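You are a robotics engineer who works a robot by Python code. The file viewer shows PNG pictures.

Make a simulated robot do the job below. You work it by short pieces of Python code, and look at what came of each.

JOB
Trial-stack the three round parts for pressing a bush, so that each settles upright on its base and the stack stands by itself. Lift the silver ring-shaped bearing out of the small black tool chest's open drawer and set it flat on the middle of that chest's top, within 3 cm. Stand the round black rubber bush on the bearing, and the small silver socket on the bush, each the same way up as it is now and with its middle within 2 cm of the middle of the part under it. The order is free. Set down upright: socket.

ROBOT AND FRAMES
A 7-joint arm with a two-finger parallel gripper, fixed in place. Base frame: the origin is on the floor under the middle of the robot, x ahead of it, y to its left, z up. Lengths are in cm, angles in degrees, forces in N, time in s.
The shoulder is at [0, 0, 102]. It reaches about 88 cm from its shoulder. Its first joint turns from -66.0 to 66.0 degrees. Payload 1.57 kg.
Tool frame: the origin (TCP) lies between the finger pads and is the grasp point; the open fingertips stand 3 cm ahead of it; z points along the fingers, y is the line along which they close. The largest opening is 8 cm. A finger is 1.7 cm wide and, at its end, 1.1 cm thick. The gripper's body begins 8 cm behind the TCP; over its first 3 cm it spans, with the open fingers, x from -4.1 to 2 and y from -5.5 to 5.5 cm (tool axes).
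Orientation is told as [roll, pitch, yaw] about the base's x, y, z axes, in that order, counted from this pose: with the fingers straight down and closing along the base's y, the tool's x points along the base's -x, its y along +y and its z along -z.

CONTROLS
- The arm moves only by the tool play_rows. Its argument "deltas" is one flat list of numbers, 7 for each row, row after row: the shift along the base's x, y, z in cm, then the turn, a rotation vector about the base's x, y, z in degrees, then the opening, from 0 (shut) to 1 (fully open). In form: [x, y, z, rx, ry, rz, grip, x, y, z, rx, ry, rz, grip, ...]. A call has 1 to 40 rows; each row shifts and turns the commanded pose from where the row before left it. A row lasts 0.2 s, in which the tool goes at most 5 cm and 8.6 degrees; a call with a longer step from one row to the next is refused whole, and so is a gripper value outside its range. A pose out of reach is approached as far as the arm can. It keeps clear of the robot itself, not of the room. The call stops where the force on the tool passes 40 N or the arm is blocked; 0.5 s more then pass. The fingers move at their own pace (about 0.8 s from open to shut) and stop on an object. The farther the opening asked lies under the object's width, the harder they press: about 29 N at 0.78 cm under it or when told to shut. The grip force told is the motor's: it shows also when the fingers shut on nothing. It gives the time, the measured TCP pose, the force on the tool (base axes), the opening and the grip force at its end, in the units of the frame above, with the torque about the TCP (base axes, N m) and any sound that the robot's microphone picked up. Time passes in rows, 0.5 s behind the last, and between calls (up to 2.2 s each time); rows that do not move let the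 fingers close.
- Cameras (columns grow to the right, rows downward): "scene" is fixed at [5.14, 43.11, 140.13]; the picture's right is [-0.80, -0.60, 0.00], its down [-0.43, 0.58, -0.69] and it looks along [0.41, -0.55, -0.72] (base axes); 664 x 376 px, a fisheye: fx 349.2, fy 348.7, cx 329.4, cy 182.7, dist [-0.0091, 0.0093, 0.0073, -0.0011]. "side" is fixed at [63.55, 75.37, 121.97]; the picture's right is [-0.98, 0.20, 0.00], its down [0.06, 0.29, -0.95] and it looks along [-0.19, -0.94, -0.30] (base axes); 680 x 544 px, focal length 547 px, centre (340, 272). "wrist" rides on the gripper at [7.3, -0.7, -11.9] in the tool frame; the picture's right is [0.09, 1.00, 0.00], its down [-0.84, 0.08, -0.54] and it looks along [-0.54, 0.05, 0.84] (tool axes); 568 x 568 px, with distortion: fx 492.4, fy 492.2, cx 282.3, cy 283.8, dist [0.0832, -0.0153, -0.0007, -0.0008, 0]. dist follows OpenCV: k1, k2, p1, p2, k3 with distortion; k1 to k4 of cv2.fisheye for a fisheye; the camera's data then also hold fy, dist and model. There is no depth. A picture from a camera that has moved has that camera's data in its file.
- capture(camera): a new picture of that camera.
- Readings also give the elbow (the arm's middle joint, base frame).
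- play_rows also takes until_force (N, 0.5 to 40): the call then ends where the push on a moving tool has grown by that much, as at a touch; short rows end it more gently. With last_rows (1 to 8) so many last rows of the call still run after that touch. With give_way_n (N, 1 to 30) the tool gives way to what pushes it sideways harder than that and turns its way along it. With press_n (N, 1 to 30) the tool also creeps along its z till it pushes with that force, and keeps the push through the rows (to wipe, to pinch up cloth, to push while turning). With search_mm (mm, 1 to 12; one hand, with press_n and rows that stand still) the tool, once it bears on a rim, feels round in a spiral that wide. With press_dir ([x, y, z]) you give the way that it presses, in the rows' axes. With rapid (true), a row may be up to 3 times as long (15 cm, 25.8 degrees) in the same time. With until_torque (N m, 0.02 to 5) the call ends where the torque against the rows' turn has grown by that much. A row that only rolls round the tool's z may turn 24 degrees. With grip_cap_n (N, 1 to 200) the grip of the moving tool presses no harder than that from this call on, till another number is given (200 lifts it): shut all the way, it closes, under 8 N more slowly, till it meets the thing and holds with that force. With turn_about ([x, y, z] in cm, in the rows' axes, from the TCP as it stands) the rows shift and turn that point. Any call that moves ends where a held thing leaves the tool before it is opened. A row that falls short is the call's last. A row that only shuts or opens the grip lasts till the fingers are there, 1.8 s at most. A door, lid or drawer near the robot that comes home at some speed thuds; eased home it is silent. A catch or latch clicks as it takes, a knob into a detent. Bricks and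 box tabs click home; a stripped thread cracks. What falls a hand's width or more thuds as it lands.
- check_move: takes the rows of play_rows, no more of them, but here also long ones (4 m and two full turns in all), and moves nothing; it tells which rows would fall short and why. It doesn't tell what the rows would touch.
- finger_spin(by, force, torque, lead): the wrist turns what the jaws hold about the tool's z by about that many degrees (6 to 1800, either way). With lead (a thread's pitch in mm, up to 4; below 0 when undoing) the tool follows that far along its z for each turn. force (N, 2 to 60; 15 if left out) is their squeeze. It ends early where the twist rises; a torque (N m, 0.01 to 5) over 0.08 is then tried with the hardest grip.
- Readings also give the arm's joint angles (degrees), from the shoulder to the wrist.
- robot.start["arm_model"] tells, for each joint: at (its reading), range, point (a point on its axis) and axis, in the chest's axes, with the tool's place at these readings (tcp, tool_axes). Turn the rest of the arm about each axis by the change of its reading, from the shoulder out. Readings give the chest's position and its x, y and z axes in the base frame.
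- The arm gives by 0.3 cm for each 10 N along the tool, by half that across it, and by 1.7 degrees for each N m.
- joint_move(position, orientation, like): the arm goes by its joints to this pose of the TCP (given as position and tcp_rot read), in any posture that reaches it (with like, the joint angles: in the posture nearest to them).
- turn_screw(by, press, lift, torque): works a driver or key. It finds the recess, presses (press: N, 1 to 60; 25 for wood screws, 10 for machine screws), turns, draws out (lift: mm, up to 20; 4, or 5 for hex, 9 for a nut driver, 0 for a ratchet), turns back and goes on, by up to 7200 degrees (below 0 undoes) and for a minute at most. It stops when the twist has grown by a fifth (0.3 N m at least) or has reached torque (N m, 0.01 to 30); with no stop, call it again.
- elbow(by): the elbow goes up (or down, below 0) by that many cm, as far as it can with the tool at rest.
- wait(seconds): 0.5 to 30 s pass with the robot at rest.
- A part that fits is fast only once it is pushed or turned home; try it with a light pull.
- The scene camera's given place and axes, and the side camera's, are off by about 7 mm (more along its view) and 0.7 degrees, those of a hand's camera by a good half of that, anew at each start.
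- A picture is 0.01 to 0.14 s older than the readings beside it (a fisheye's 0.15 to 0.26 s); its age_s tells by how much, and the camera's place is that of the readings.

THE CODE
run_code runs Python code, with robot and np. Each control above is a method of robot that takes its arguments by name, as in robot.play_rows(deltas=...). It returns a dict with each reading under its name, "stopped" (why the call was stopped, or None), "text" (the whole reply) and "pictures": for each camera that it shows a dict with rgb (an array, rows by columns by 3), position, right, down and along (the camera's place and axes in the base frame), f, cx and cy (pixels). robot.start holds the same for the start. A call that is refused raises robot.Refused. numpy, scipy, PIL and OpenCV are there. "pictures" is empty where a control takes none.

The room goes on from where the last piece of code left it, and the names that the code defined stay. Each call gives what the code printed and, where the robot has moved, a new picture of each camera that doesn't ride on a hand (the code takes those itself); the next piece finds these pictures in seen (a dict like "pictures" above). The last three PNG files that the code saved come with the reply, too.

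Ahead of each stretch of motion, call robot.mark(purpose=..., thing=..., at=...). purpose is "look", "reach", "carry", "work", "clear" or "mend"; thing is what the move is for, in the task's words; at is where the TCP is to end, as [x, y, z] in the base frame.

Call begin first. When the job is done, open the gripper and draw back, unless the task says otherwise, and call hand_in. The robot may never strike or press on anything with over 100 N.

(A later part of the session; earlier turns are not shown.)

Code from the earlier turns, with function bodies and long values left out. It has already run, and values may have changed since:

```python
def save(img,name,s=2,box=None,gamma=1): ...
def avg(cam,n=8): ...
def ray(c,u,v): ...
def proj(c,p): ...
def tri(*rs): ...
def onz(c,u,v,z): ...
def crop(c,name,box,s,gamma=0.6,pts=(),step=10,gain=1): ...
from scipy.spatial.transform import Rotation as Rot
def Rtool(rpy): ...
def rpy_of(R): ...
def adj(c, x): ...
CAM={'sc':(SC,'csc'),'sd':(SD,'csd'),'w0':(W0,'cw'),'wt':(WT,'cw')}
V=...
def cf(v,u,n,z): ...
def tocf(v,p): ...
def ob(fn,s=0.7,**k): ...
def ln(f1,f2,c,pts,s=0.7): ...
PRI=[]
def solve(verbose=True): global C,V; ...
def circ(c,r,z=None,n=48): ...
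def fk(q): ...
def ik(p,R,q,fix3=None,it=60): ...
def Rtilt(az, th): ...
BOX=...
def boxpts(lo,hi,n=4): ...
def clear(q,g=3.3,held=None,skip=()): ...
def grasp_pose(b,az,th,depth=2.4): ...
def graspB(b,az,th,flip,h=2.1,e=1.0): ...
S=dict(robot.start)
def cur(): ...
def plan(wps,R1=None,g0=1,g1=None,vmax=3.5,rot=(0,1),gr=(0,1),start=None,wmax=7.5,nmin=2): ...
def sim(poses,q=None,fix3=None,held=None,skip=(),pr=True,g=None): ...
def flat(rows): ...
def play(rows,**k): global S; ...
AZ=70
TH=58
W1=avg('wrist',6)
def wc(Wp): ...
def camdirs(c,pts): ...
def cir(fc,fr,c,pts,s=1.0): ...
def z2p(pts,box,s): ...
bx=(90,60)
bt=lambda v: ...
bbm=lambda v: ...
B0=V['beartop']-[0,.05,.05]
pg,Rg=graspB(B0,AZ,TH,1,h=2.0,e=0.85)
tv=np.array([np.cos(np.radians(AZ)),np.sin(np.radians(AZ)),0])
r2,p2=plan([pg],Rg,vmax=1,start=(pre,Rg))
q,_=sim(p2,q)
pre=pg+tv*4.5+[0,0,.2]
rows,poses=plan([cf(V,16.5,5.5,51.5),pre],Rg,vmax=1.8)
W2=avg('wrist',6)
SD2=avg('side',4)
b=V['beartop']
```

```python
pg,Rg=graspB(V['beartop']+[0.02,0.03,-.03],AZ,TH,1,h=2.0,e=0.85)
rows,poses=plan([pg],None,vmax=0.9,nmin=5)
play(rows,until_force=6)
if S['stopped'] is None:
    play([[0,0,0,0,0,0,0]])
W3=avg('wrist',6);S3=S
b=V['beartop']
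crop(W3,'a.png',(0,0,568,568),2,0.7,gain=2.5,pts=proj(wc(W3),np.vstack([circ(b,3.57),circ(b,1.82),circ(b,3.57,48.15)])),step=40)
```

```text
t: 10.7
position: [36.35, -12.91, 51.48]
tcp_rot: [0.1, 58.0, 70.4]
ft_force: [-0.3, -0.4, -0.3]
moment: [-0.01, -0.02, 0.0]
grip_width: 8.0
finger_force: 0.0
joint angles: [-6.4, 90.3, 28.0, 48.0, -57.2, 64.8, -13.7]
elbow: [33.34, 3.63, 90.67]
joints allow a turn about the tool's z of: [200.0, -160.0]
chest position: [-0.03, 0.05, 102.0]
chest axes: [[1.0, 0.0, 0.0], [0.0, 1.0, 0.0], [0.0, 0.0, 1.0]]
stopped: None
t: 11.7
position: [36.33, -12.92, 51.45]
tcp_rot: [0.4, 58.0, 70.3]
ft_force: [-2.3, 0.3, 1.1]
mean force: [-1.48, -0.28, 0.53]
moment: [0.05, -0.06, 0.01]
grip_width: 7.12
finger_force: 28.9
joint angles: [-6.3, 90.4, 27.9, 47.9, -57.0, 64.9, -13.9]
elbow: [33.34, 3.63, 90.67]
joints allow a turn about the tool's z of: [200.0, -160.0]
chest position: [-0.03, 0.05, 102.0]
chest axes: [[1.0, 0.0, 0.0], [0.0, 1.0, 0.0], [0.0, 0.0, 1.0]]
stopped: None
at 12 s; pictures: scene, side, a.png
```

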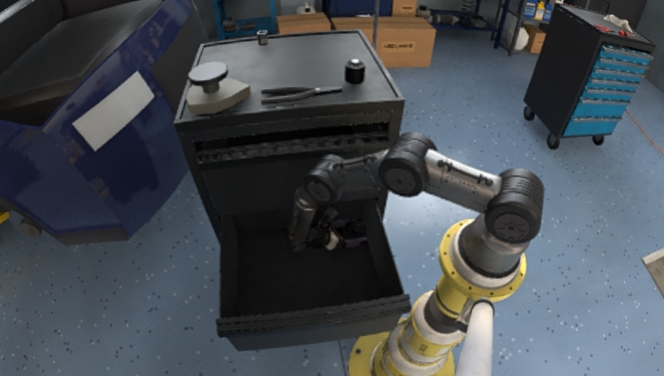

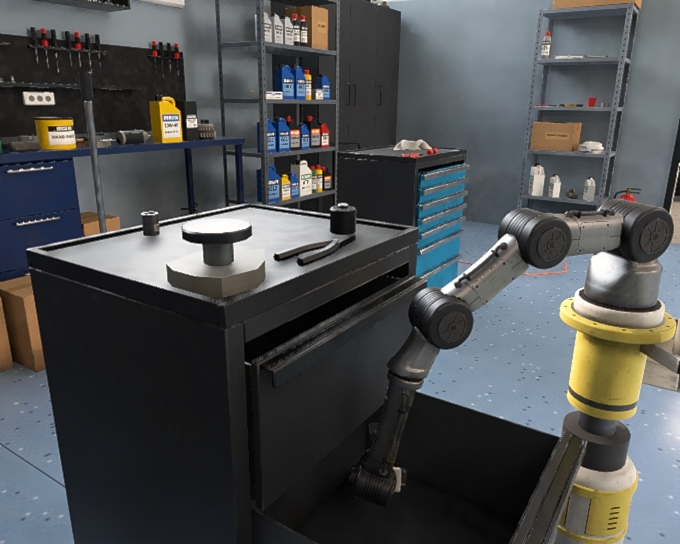

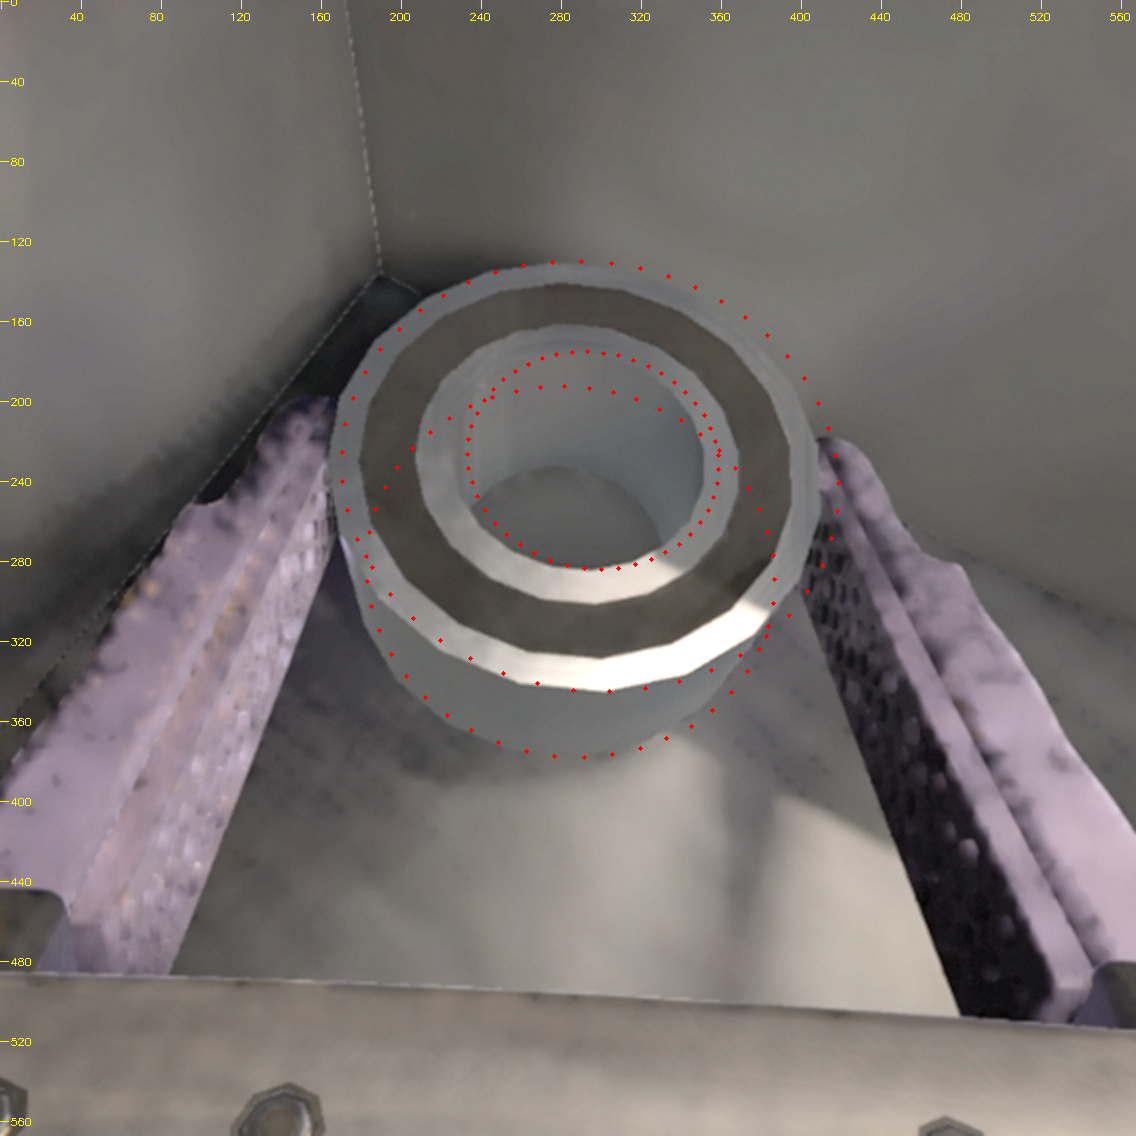

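```python
p,R=cur();Rgr=R.copy();pgr=p.copy()
bcen=R.T@(V['beartop']-p);bcen[1]=0;print(bcen)
bw=p+R@bcen
HELD=(np.vstack([circ(bw,3.6,n=16),circ(bw,3.6,bw[2]-3.35,n=16)])-p)@R
rows,poses=plan([cf(V,10.6,0.1,52.3),cf(V,14,4.5,52.4),cf(V,16,9,56)],None,g0=0,vmax=1.8)
q,w_=sim(poses,held=HELD,g=7.1,skip=('floor',))
ctr=cf(V,V['ch'][3]/2,-V['ch'][4]/2,98.5)
Rp=Rot.from_euler('z',58,degrees=True).as_matrix()@Rgr
pp=ctr+[0,0,3.35]-Rp@bcen;print(ctr,pp)
robot.mark(purpose='carry',thing='silver ring-shaped bearing',at=[float(x) for x in pp.round(1)])
play(rows)
W4=avg('wrist',3);S4=S
p,R=cur()
crop(W4,'a.png',(0,0,568,568),2,0.7,gain=2,pts=proj(wc(W4),p+HELD@R.T),step=40)
```

```text
[0.92905563 0.         1.38827221]
[ 9.6 -0.5 51.6] [ -7.  90.  28.  48. -57.  65. -14.] 0.0 [(0.2, 'held', 'wallR'), (0.7, 'fing', 'wallR')]
[10.2 -0.1 52. ] [ -7.  89.  28.  49. -56.  65. -14.] 0.0 [(0.8, 'held', 'wallR'), (1.2, 'fing', 'wallR')]
[11.1  0.8 52.2] [ -9.  89.  28.  49. -54.  66. -14.] 0.0 [(1.1, 'body', 'upfront'), (1.4, 'body', 'upper')]
[12.1  2.1 52.3] [-11.  89.  28.  49. -52.  66. -13.] 0.0 [(1.4, 'body', 'upfront'), (2.4, 'body', 'upper')]
[13.1  3.4 52.5] [-13.  89.  28.  49. -50.  67. -13.] 0.0 [(2.5, 'body', 'upfront'), (3.6, 'body', 'upper')]
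[13.9  4.7 52.9] [-15.  88.  28.  50. -49.  67. -13.] 0.0 [(3.7, 'body', 'upfront'), (4.5, 'held', 'wallR')]
[14.6  6.  53.6] [-17.  86.  29.  51. -47.  67. -12.] 0.0 [(4.8, 'body', 'upfront'), (5.2, 'held', 'wallR')]
[15.2  7.2 54.6] [-19.  84.  29.  53. -45.  67. -11.] 0.0 [(5.8, 'held', 'wallR'), (5.9, 'body', 'upfront')]
[15.6  8.2 55.4] [-21.  83.  30.  55. -44.  67. -11.] 0.0 [(6.2, 'held', 'wallR'), (6.7, 'fing', 'wallR')]
[15.9  8.8 55.8] [-21.  82.  30.  55. -44.  67. -11.] 0.0 [(6.5, 'held', 'wallR'), (6.9, 'fing', 'wallR')]
[16.  9. 56.] [-22.  81.  30.  56. -43.  67. -11.] 0.0 [(6.6, 'held', 'wallR'), (7.0, 'fing', 'wallR')]
[ 61.54556829 -16.27367841  98.5       ] [ 60.51838041 -14.95739531 101.7977704 ]
t: 14.3
position: [34.12, -1.41, 55.92]
tcp_rot: [0.4, 57.9, 70.4]
ft_force: [-0.5, 0.1, -6.4]
moment: [0.07, 0.03, 0.02]
grip_width: 7.12
finger_force: 29.4
joint angles: [-21.7, 81.3, 30.2, 55.7, -43.4, 66.9, -10.6]
elbow: [32.05, 12.85, 95.3]
joints allow a turn about the tool's z of: [190.0, -160.0]
chest position: [-0.03, 0.05, 102.0]
chest axes: [[1.0, 0.0, 0.0], [0.0, 1.0, 0.0], [0.0, 0.0, 1.0]]
stopped: None
at 14 s; pictures: scene, side, a.png
```

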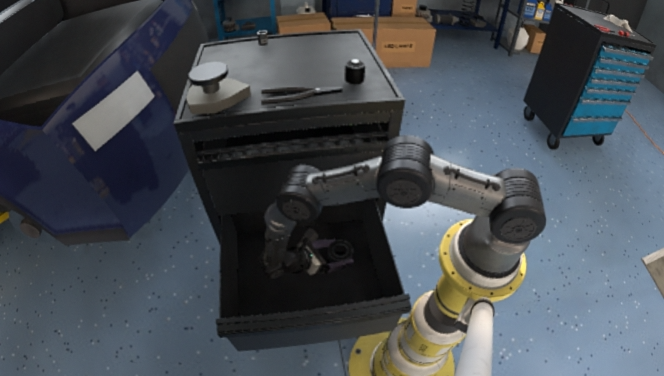

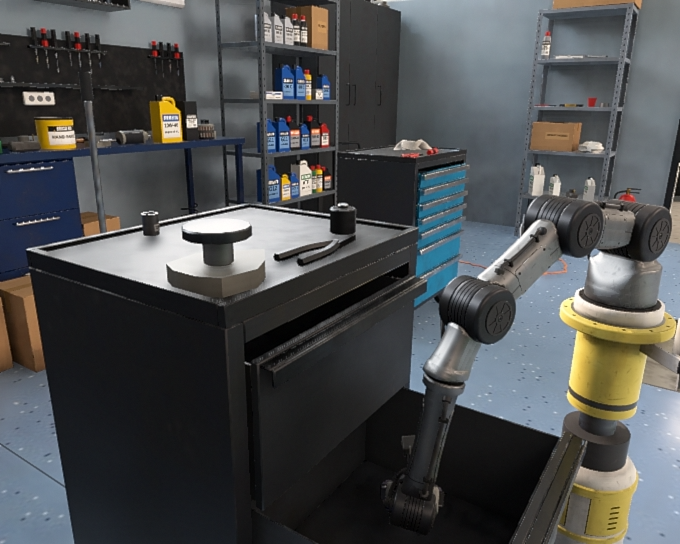

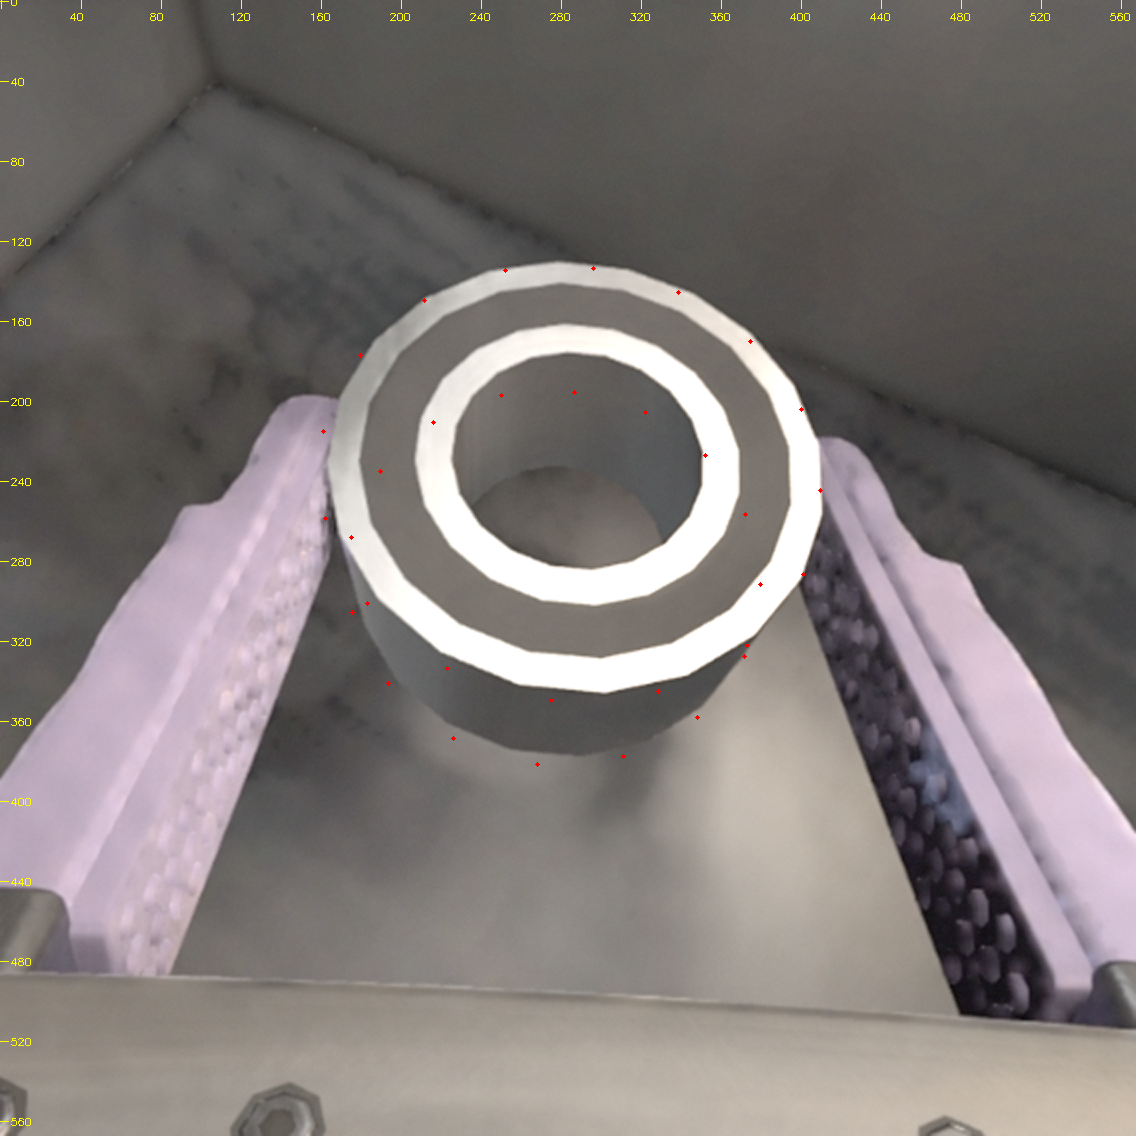

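```python
rows,poses=plan([cf(V,17,15,64),cf(V,18,15.5,90),cf(V,19,15,110),cf(V,22,-4,111.5),pp+[-.5,.6,7],pp+[0,0,1.3]],Rp,g0=0,vmax=4.0,rot=(.45,.92))
print(len(rows));q,w_=sim(poses,held=HELD,g=7.1)
print(robot.check_move(deltas=flat(rows))['text'])
```

```text
26
[16.1  9.4 56.4] [-22.  80.  31.  57. -43.  67. -10.] 0.0 [(5.1, 'held', 'floor'), (6.1, 'fing', 'floor')]
[16.3 10.6 58. ] [-24.  77.  32.  60. -42.  66.  -9.] 0.0 [(6.7, 'held', 'floor'), (6.9, 'held', 'wallR')]
[16.6 12.5 60.7] [-26.  71.  34.  64. -40.  66.  -8.] 0.0 [(5.9, 'l4', 'front'), (6.3, 'hand', 'front')]
[16.9 13.9 64.4] [-28.  65.  35.  70. -38.  66.  -8.] 0.0 [(5.5, 'body', 'front'), (6.7, 'l4', 'front')]
[17.1 14.6 68.3] [-29.  58.  35.  75. -37.  67.  -9.] 0.0 [(5.5, 'body', 'front'), (7.6, 'fing', 'front')]
[17.3 15.  72.2] [-30.  52.  35.  79. -36.  69. -10.] 0.0 [(7.3, 'body', 'front'), (7.9, 'held', 'wallR')]
[17.5 15.2 76.2] [-30.  46.  35.  83. -35.  71. -11.] 0.0 [(8.6, 'fing', 'upfront'), (9.4, 'held', 'wallR')]
[17.6 15.3 80.2] [-30.  41.  33.  86. -34.  74. -13.] 0.0 [(8.6, 'fing', 'upfront'), (8.8, 'body', 'handle')]
[17.8 15.4 84.1] [-30.  36.  32.  89. -34.  77. -15.] 0.0 [(6.8, 'fing', 'handle'), (7.9, 'held', 'handle')]
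[18.  15.4 88.1] [-30.  31.  30.  91. -33.  81. -18.] 0.0 [(5.8, 'fing', 'handle'), (7.0, 'held', 'handle')]
[18.1 15.4 92.1] [-31.  27.  28.  92. -33.  85. -21.] 0.0 [(5.8, 'fing', 'handle'), (7.0, 'held', 'handle')]
[18.3 15.3 96.1] [-31.  24.  25.  92. -33.  89. -24.] 0.0 [(6.8, 'fing', 'handle'), (7.2, 'held', 'handle')]
[ 18.5  15.2 100. ] [-32.  20.  23.  93. -35.  93. -28.] 0.0 [(9.0, 'held', 'handle'), (9.2, 'fing', 'handle')]
[ 18.8  14.7 103.9] [-33.  17.  21.  94. -38.  95. -33.] 0.0 [(9.9, 'fing', 'upper'), (10.3, 'held', 'upper')]
[ 19.2  12.9 107.4] [-32.  14.  18.  94. -42.  96. -40.] 0.0 [(9.7, 'held', 'upper'), (9.9, 'fing', 'upper')]
[ 19.8   9.8 109.7] [-30.  12.  17.  94. -48.  93. -48.] 0.0 [(8.8, 'held', 'upper'), (9.6, 'fing', 'upper')]
[ 20.4   6.  110.7] [-26.  12.  16.  93. -53.  88. -54.] 0.0 [(8.3, 'held', 'upper'), (9.3, 'fing', 'upper')]
[ 21.1   2.1 111. ] [-22.  11.  16.  94. -58.  80. -60.] 0.0 [(8.5, 'held', 'upper'), (9.0, 'fing', 'dolly')]
[ 21.7  -1.8 111. ] [-18.  12.  16.  93. -63.  72. -65.] 0.0 [(8.2, 'fing', 'dolly'), (8.5, 'held', 'upper')]
[ 22.4  -5.7 110.9] [-13.  13.  16.  92. -67.  64. -69.] 0.0 [(7.4, 'body', 'dolly'), (7.4, 'fing', 'dolly')]
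[ 23.2  -9.6 110.4] [ -9.  15.  16.  90. -70.  57. -73.] 0.0 [(6.4, 'body', 'dolly'), (6.5, 'fing', 'dolly')]
[ 24.  -13.4 109.7] [ -5.  18.  15.  87. -72.  50. -76.] 0.0 [(5.4, 'fing', 'dolly'), (5.6, 'body', 'dolly')]
[ 24.8 -17.  108.3] [ -1.  23.  15.  82. -73.  46. -78.] 0.0 [(4.1, 'fing', 'dolly'), (4.2, 'body', 'dolly')]
[ 25.1 -18.9 105.7] [ -0.  26.  16.  80. -75.  44. -76.] 0.0 [(2.3, 'body', 'dolly'), (3.0, 'fing', 'dolly')]
[ 25.1 -19.1 103.8] [  0.  27.  17.  80. -78.  43. -72.] 0.0 [(1.3, 'held', 'upper'), (1.8, 'body', 'dolly')]
[ 25.1 -19.2 103.1] [  0.  28.  18.  80. -79.  43. -71.] 0.0 [(0.6, 'held', 'upper'), (1.6, 'fing', 'upper')]
every row is in reach
at 14 s; pictures: scene, side
```

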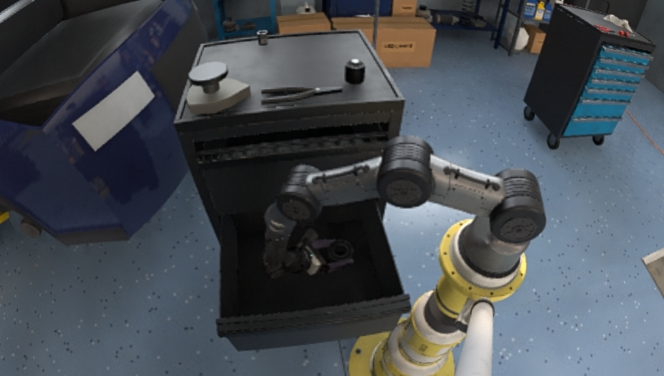

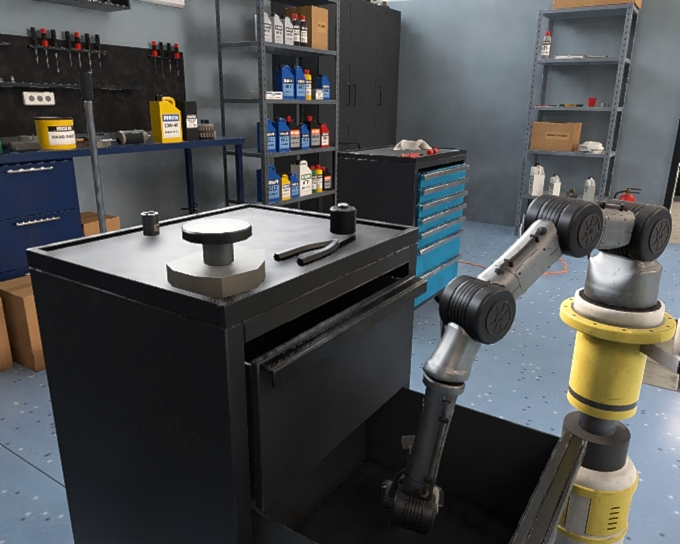

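```python
Rp=Rot.from_euler('z',65,degrees=True).as_matrix()@Rgr
pp=ctr+[0,0,3.35]-Rp@bcen
rows,poses=plan([cf(V,16.7,13,63),cf(V,18,15.5,90),cf(V,19,15,110),cf(V,22,-4,110.5),pp+[-.5,.6,6.5],pp+[0,0,1.2]],Rp,g0=0,vmax=3.8,rot=(.42,.92))
print(len(rows),sim(poses,held=HELD,g=7.1,pr=False),sim(poses,held=HELD,g=7.1,pr=False,skip=('upper',)))
play(rows)
W5=avg('wrist',3);S5=S;SD5=avg('side',4);SC5=avg('scene',4)
p,R=cur()
crop(W5,'a.png',(0,0,568,568),2,0.7,gain=1,pts=proj(wc(W5),np.vstack([p+HELD@R.T,circ(V['socktop'],1.35)])),step=40)
crop(SD5,'b.png',(130,110,380,300),5,0.7,pts=proj(C['sd'],p+HELD@R.T))
```

```text
27 (array([  2.17468084,  23.9016888 ,  20.27943905,  83.39851885, -85.8772457 ,  35.43303475, -68.99483511]), (0.5, 'held', 'upper')) (array([  2.17468084,  23.9016888 ,  20.27943905,  83.39851885, -85.8772457 ,  35.43303475, -68.99483511]), (3.3, 'fing', 'dolly'))
t: 20.3
position: [60.41, -14.85, 102.94]
tcp_rot: [0.6, 58.4, 135.4]
ft_force: [-0.7, -0.2, -6.5]
moment: [0.09, 0.08, -0.01]
grip_width: 7.12
finger_force: 29.1
joint angles: [1.9, 23.5, 21.2, 82.9, -86.3, 35.7, -68.5]
elbow: [22.62, -0.87, 130.28]
joints allow a turn about the tool's z of: [280.0, -100.0]
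chest position: [-0.02, 0.05, 102.0]
chest axes: [[1.0, 0.0, -0.0001], [0.0, 1.0, 0.0], [0.0001, 0.0, 1.0]]
stopped: None
at 20 s; pictures: scene, side, a.png, b.png
```

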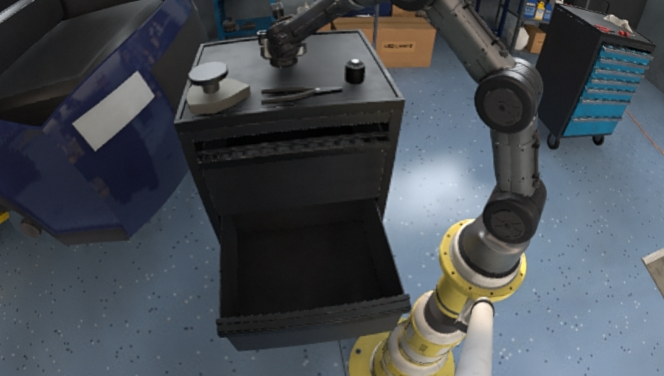

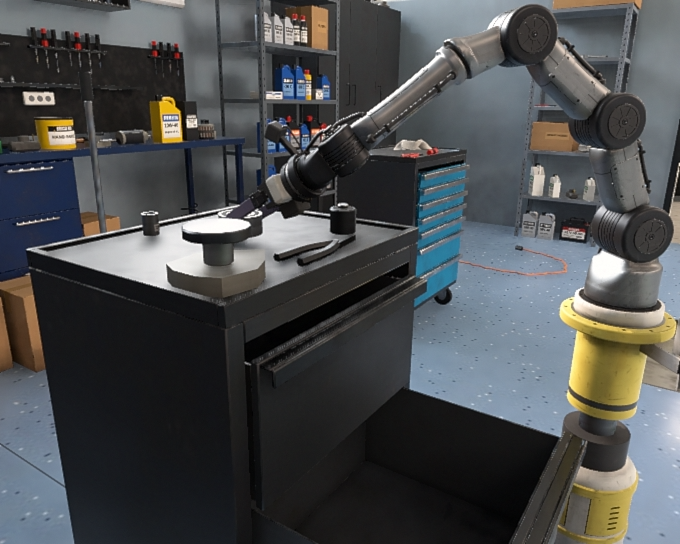

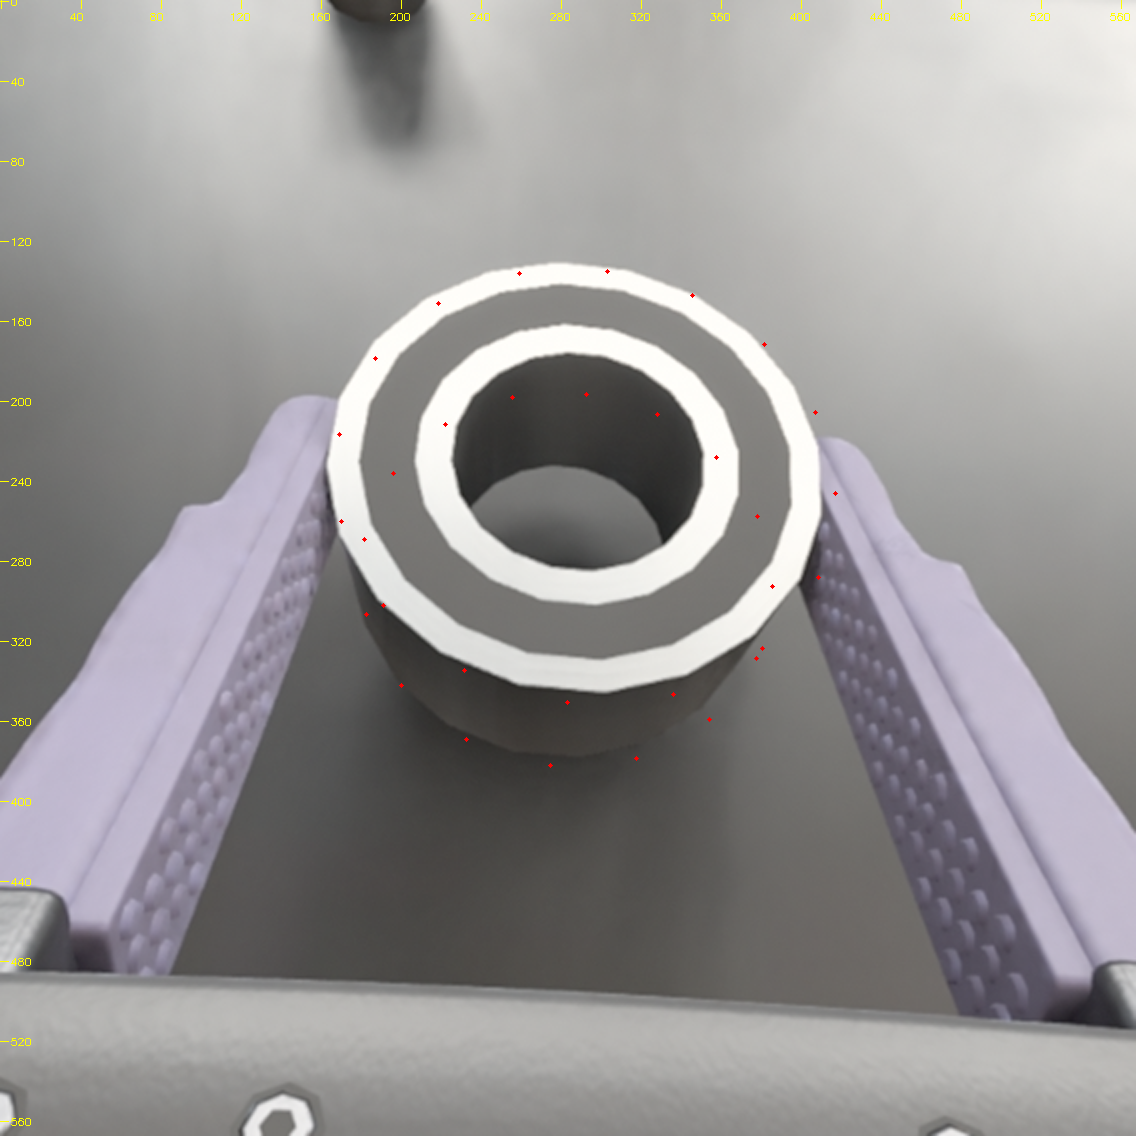

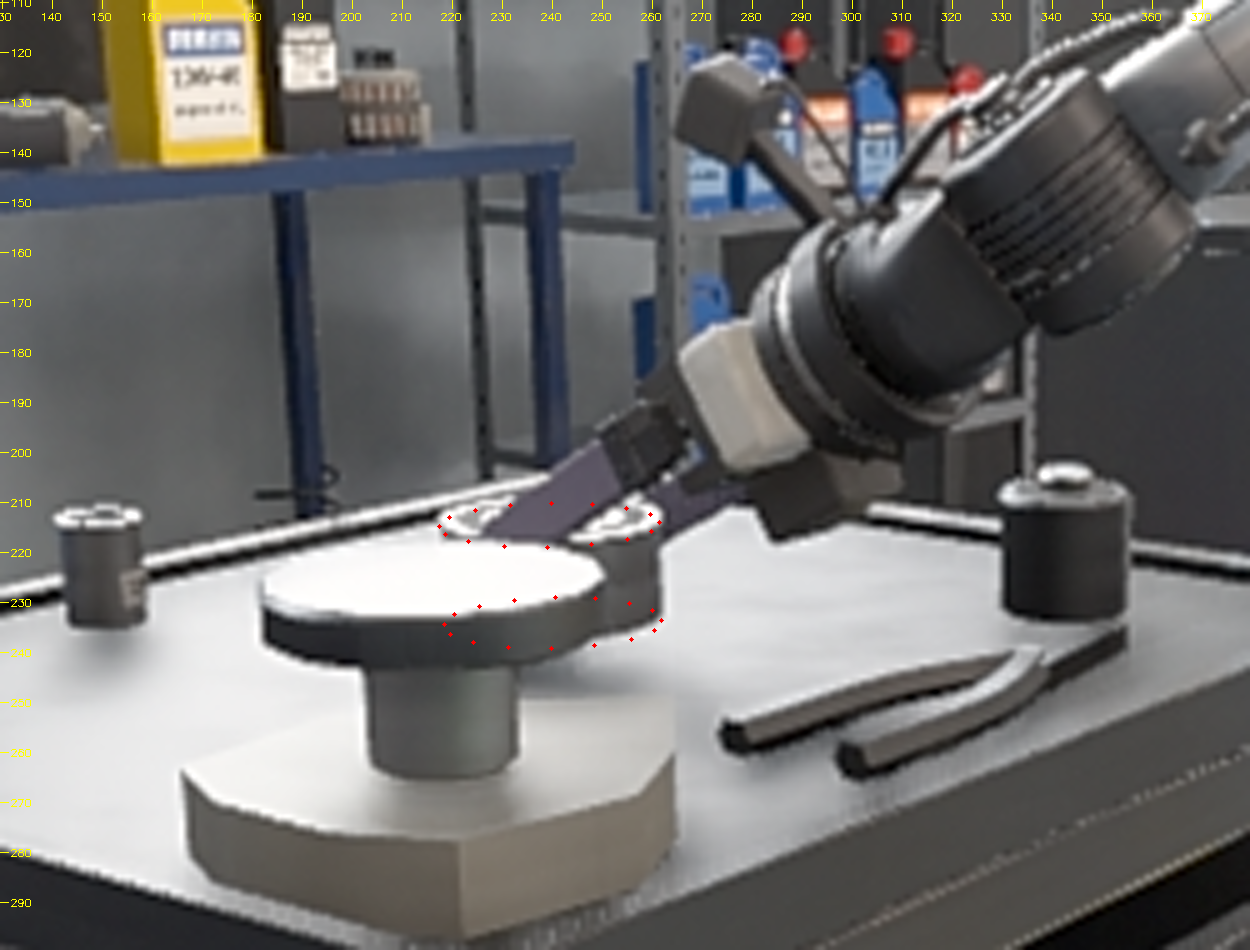

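```python
rows=[[0,0,-.35,0,0,0,0]]*2+[[0,0,-.15,0,0,0,0]]*9
play(rows,until_force=5)
W6=avg('wrist',3);S6=S
crop(W6,'a.png',(0,0,568,568),1,0.7,step=40)
```

```text
t: 22.8
position: [60.31, -14.94, 101.44]
tcp_rot: [0.4, 58.6, 135.3]
ft_force: [0.3, -1.6, -2.6]
moment: [0.04, -0.12, -0.04]
grip_width: 7.12
finger_force: 29.3
joint angles: [1.9, 23.9, 23.2, 82.7, -89.5, 35.7, -64.6]
elbow: [23.01, -0.75, 129.51]
joints allow a turn about the tool's z of: [280.0, -110.0]
chest position: [-0.03, 0.05, 102.0]
chest axes: [[1.0, 0.0, 0.0], [0.0, 1.0, 0.0], [0.0, 0.0, 1.0]]
stopped in row 10: the force on the tool changed by as much as was asked; the commanded pose now lies on the row's line, as far along as the tool got
stopped: stopped in row 10: the force on the tool changed by as much as was asked; the commanded pose now lies on the row's line, as far along as the tool got
at 23 s; pictures: scene, side, a.png
```

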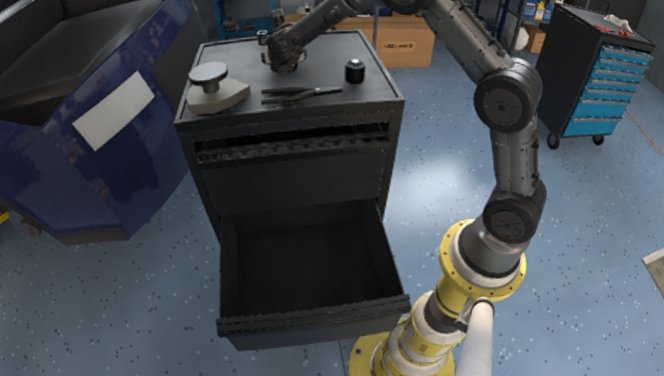

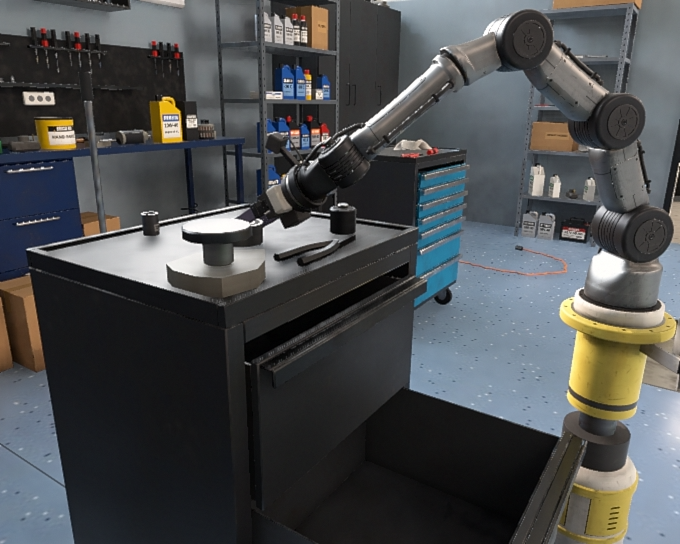

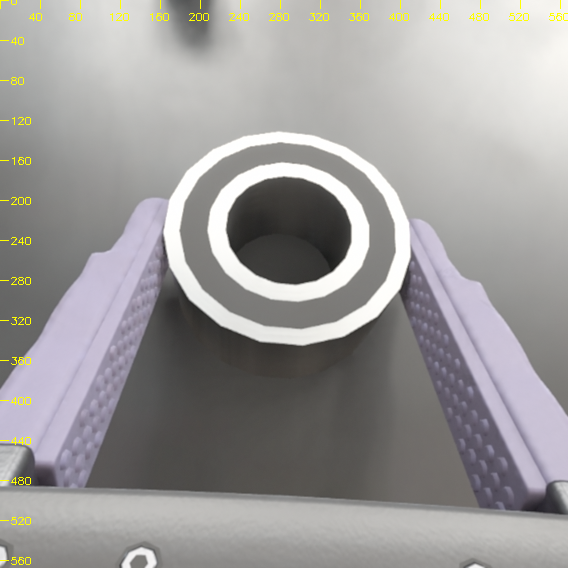

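```python
p,R=cur();BP=p+R@bcen;print('bearing top centre',BP)
bb=tocf(V,BP);BOX['bearing']=(bb-[3.6,3.6,3.4],bb+[3.6,3.6,0])
up=p-R[:,2]*3.5+[0,0,2.8]
robot.mark(purpose='clear',thing='silver ring-shaped bearing',at=[float(x) for x in up.round(1)])
rows,poses=plan([up],None,g0=1,vmax=1.8)
play(np.vstack([[0,0,0,0,0,0,1],rows]))
W7=avg('wrist',3);S7=S
Rv=Rtool([0,0,90])
bp=V['bushtop'].copy();gb=np.array([bp[0],bp[1],102.5])
rows,poses=plan([up+[-4,0,6],gb+[2,0,10],gb+[0,0,5.5]],Rv,g0=1,g1=.82,vmax=3,rot=(0,.9))
q,w_=sim(poses,pr=False);print(len(rows),q,w_)
if w_[0]>0.5 and 'every row' in robot.check_move(deltas=flat(rows))['text']:
    robot.mark(purpose='reach',thing='round black rubber bush',at=[float(x) for x in gb.round(1)])
    play(rows)
W8=avg('wrist',3);S8=S;SD8=avg('side',4);SC8=avg('scene',4)
crop(W7,'a.png',(0,0,568,568),2,0.7,pts=proj(wc(W7),np.vstack([circ(BP,3.57),circ(BP,1.82)])),step=40)
crop(W8,'b.png',(0,0,568,568),2,0.7,pts=proj(wc(W8),np.vstack([circ(bp,.85),circ(bp,2.25,102.85),circ(bp,2.25,98.3)])),step=40)
crop(SC8,'c.png',(165,15,415,135),5,0.7,pts=proj(C['sc'],np.vstack([circ(BP,3.57,n=16),[ctr]])))
```

```text
bearing top centre [ 61.48949211 -16.12083991 101.50971061]
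t: 24.9
position: [58.19, -12.75, 106.17]
tcp_rot: [0.4, 58.6, 135.3]
ft_force: [0.3, -0.7, -0.1]
moment: [0.05, -0.02, 0.04]
grip_width: 8.0
finger_force: 0.0
joint angles: [-0.6, 18.5, 20.0, 87.0, -82.5, 38.1, -71.4]
elbow: [19.77, 0.25, 132.1]
joints allow a turn about the tool's z of: [280.0, -100.0]
chest position: [-0.03, 0.05, 102.0]
chest axes: [[1.0, 0.0, 0.0], [0.0, 1.0, 0.0], [0.0, 0.0, 1.0]]
stopped: None
17 [  25.47076932   25.26125842    1.78397752   76.0008854     0.01082766   76.94868913 -115.46211214] (1.5, 'fing', 'bush')
t: 28.8
position: [43.21, -20.61, 107.97]
tcp_rot: [-0.1, -0.1, 90.0]
ft_force: [0.7, 0.5, -0.2]
moment: [0.01, -0.01, -0.03]
grip_width: 6.71
finger_force: 0.0
joint angles: [25.6, 25.0, 2.8, 75.1, 0.1, 77.0, -115.7]
elbow: [17.17, -8.21, 134.23]
joints allow a turn about the tool's z of: [280.0, -50.0]
chest position: [-0.03, 0.05, 102.0]
chest axes: [[1.0, 0.0, 0.0], [0.0, 1.0, 0.0], [0.0, 0.0, 1.0]]
stopped: None
at 29 s; pictures: scene, side, a.png, b.png, c.png
```

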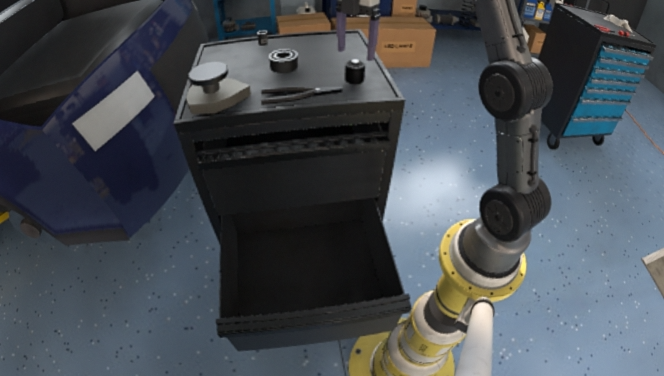

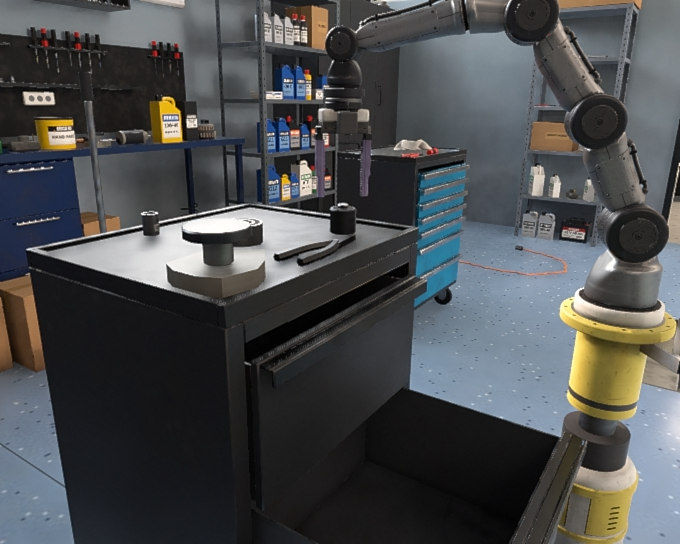

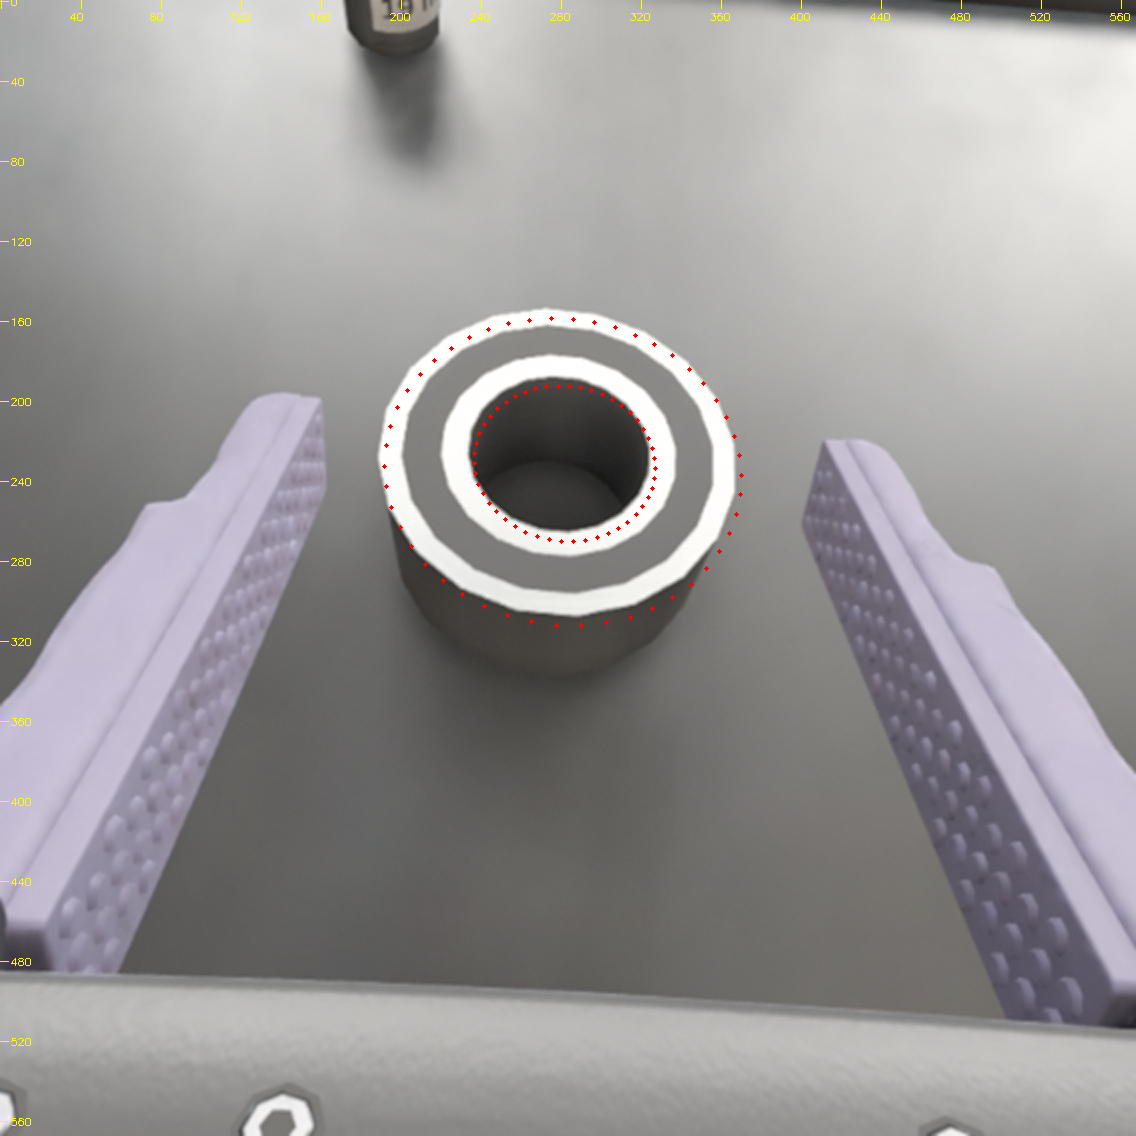

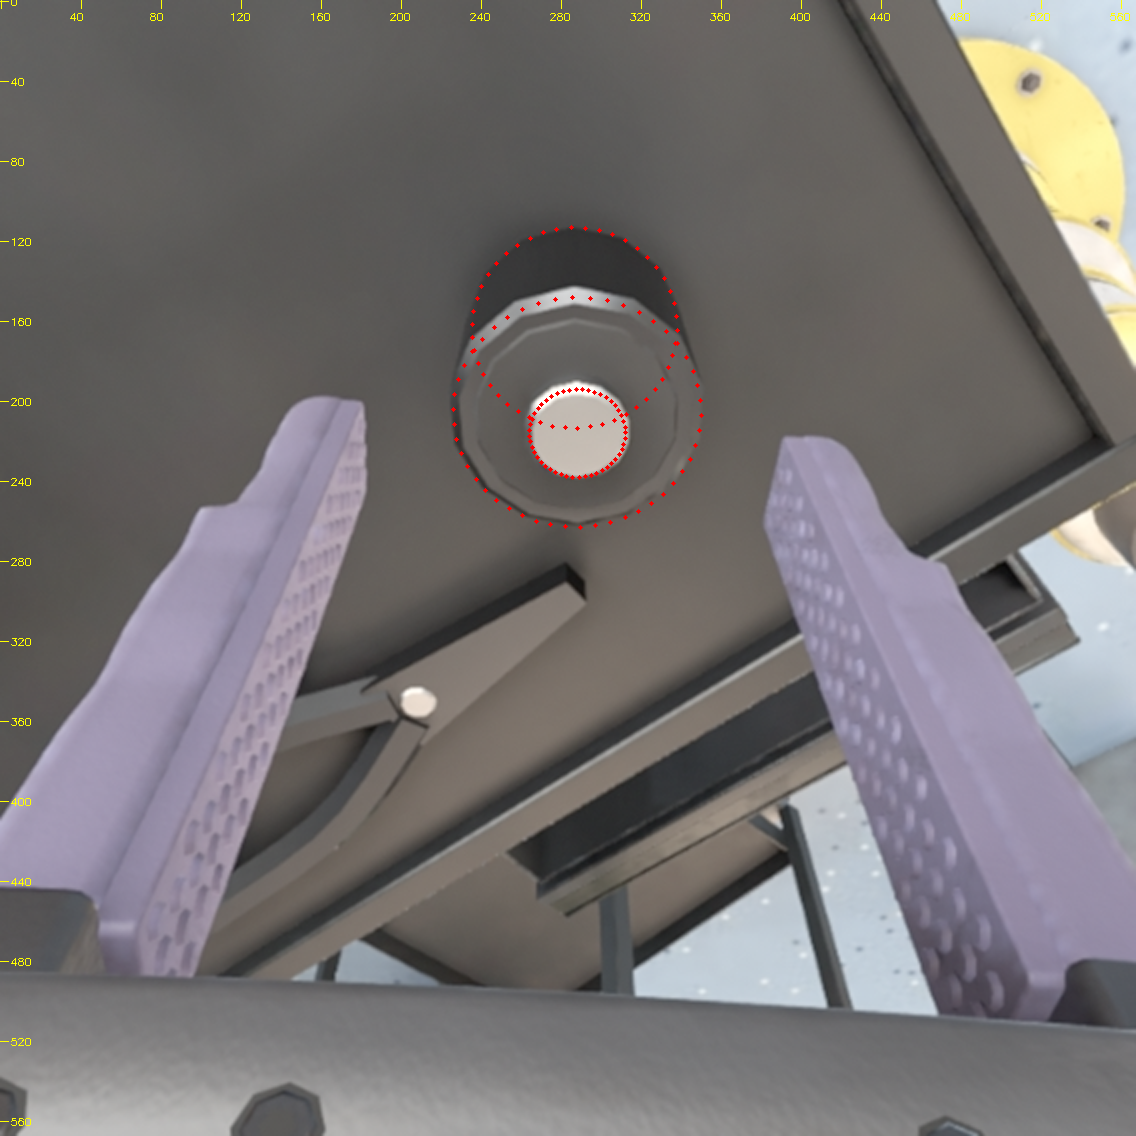

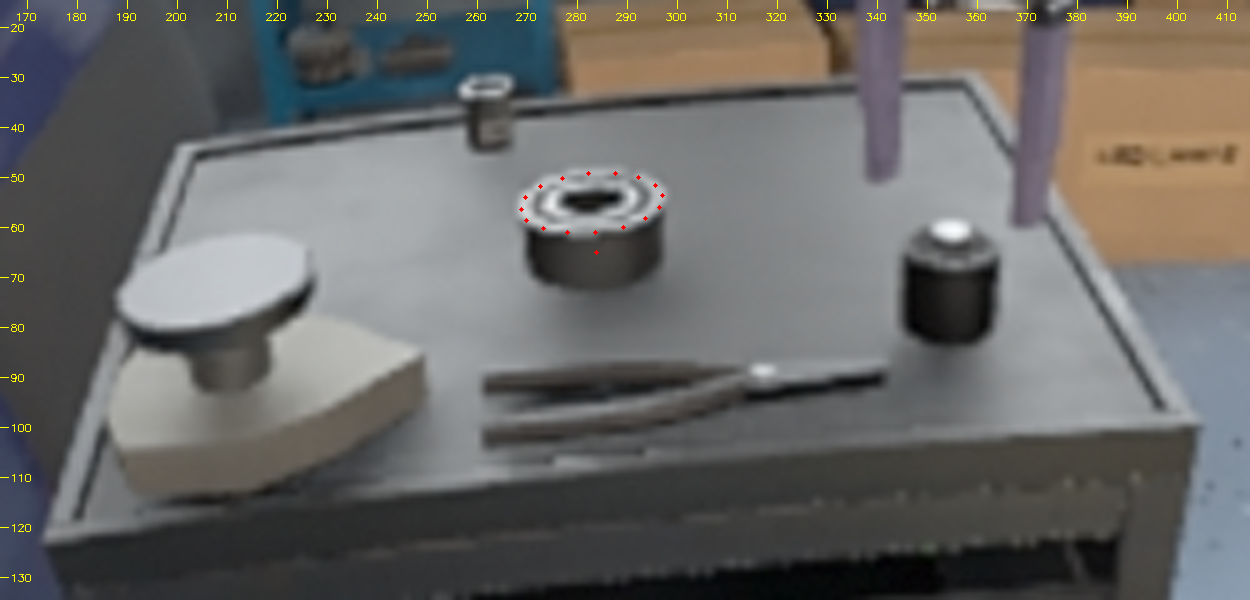

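```python
gb=np.array([43.17,-20.58,102.5])
rows,poses=plan([gb],None,g0=.82,g1=.76,vmax=1.6)
play(np.vstack([rows,[0,0,0,0,0,0,.76],[0,0,0,0,0,0,0]]))
W9=avg('wrist',4);S9=S;SD9=avg('side',4)
crop(W9,'a.png',(0,0,568,568),2,0.7,pts=proj(wc(W9),np.vstack([circ(bp,.85),circ(bp,2.25,102.85),circ(bp,2.25,98.3)])),step=40)
crop(SD9,'b.png',(280,140,400,250),8,0.7)
print(onz(wc(W7),279.3,225,101.6),tri(ray(C['sc'],283.2,54.7),ray(wc(W7),279.3,225)))
```

```text
t: 31.1
position: [43.11, -20.58, 102.52]
tcp_rot: [0.0, -0.1, 90.0]
ft_force: [1.1, 0.7, 0.0]
mean force: [0.09, -0.15, -0.05]
moment: [0.0, -0.02, -0.05]
grip_width: 4.66
finger_force: 29.5
joint angles: [25.6, 24.7, 7.1, 80.6, 0.1, 67.7, -115.8]
elbow: [17.57, -8.67, 133.07]
joints allow a turn about the tool's z of: [280.0, -50.0]
chest position: [-0.03, 0.05, 102.0]
chest axes: [[1.0, 0.0, 0.0], [0.0, 1.0, 0.0], [0.0, 0.0, 1.0]]
stopped: None
[ 61.7  -16.14 101.6 ] (array([ 61.7 , -16.3 , 101.43]), [0.11, 0.11])
at 31 s; pictures: scene, side, a.png, b.png
```

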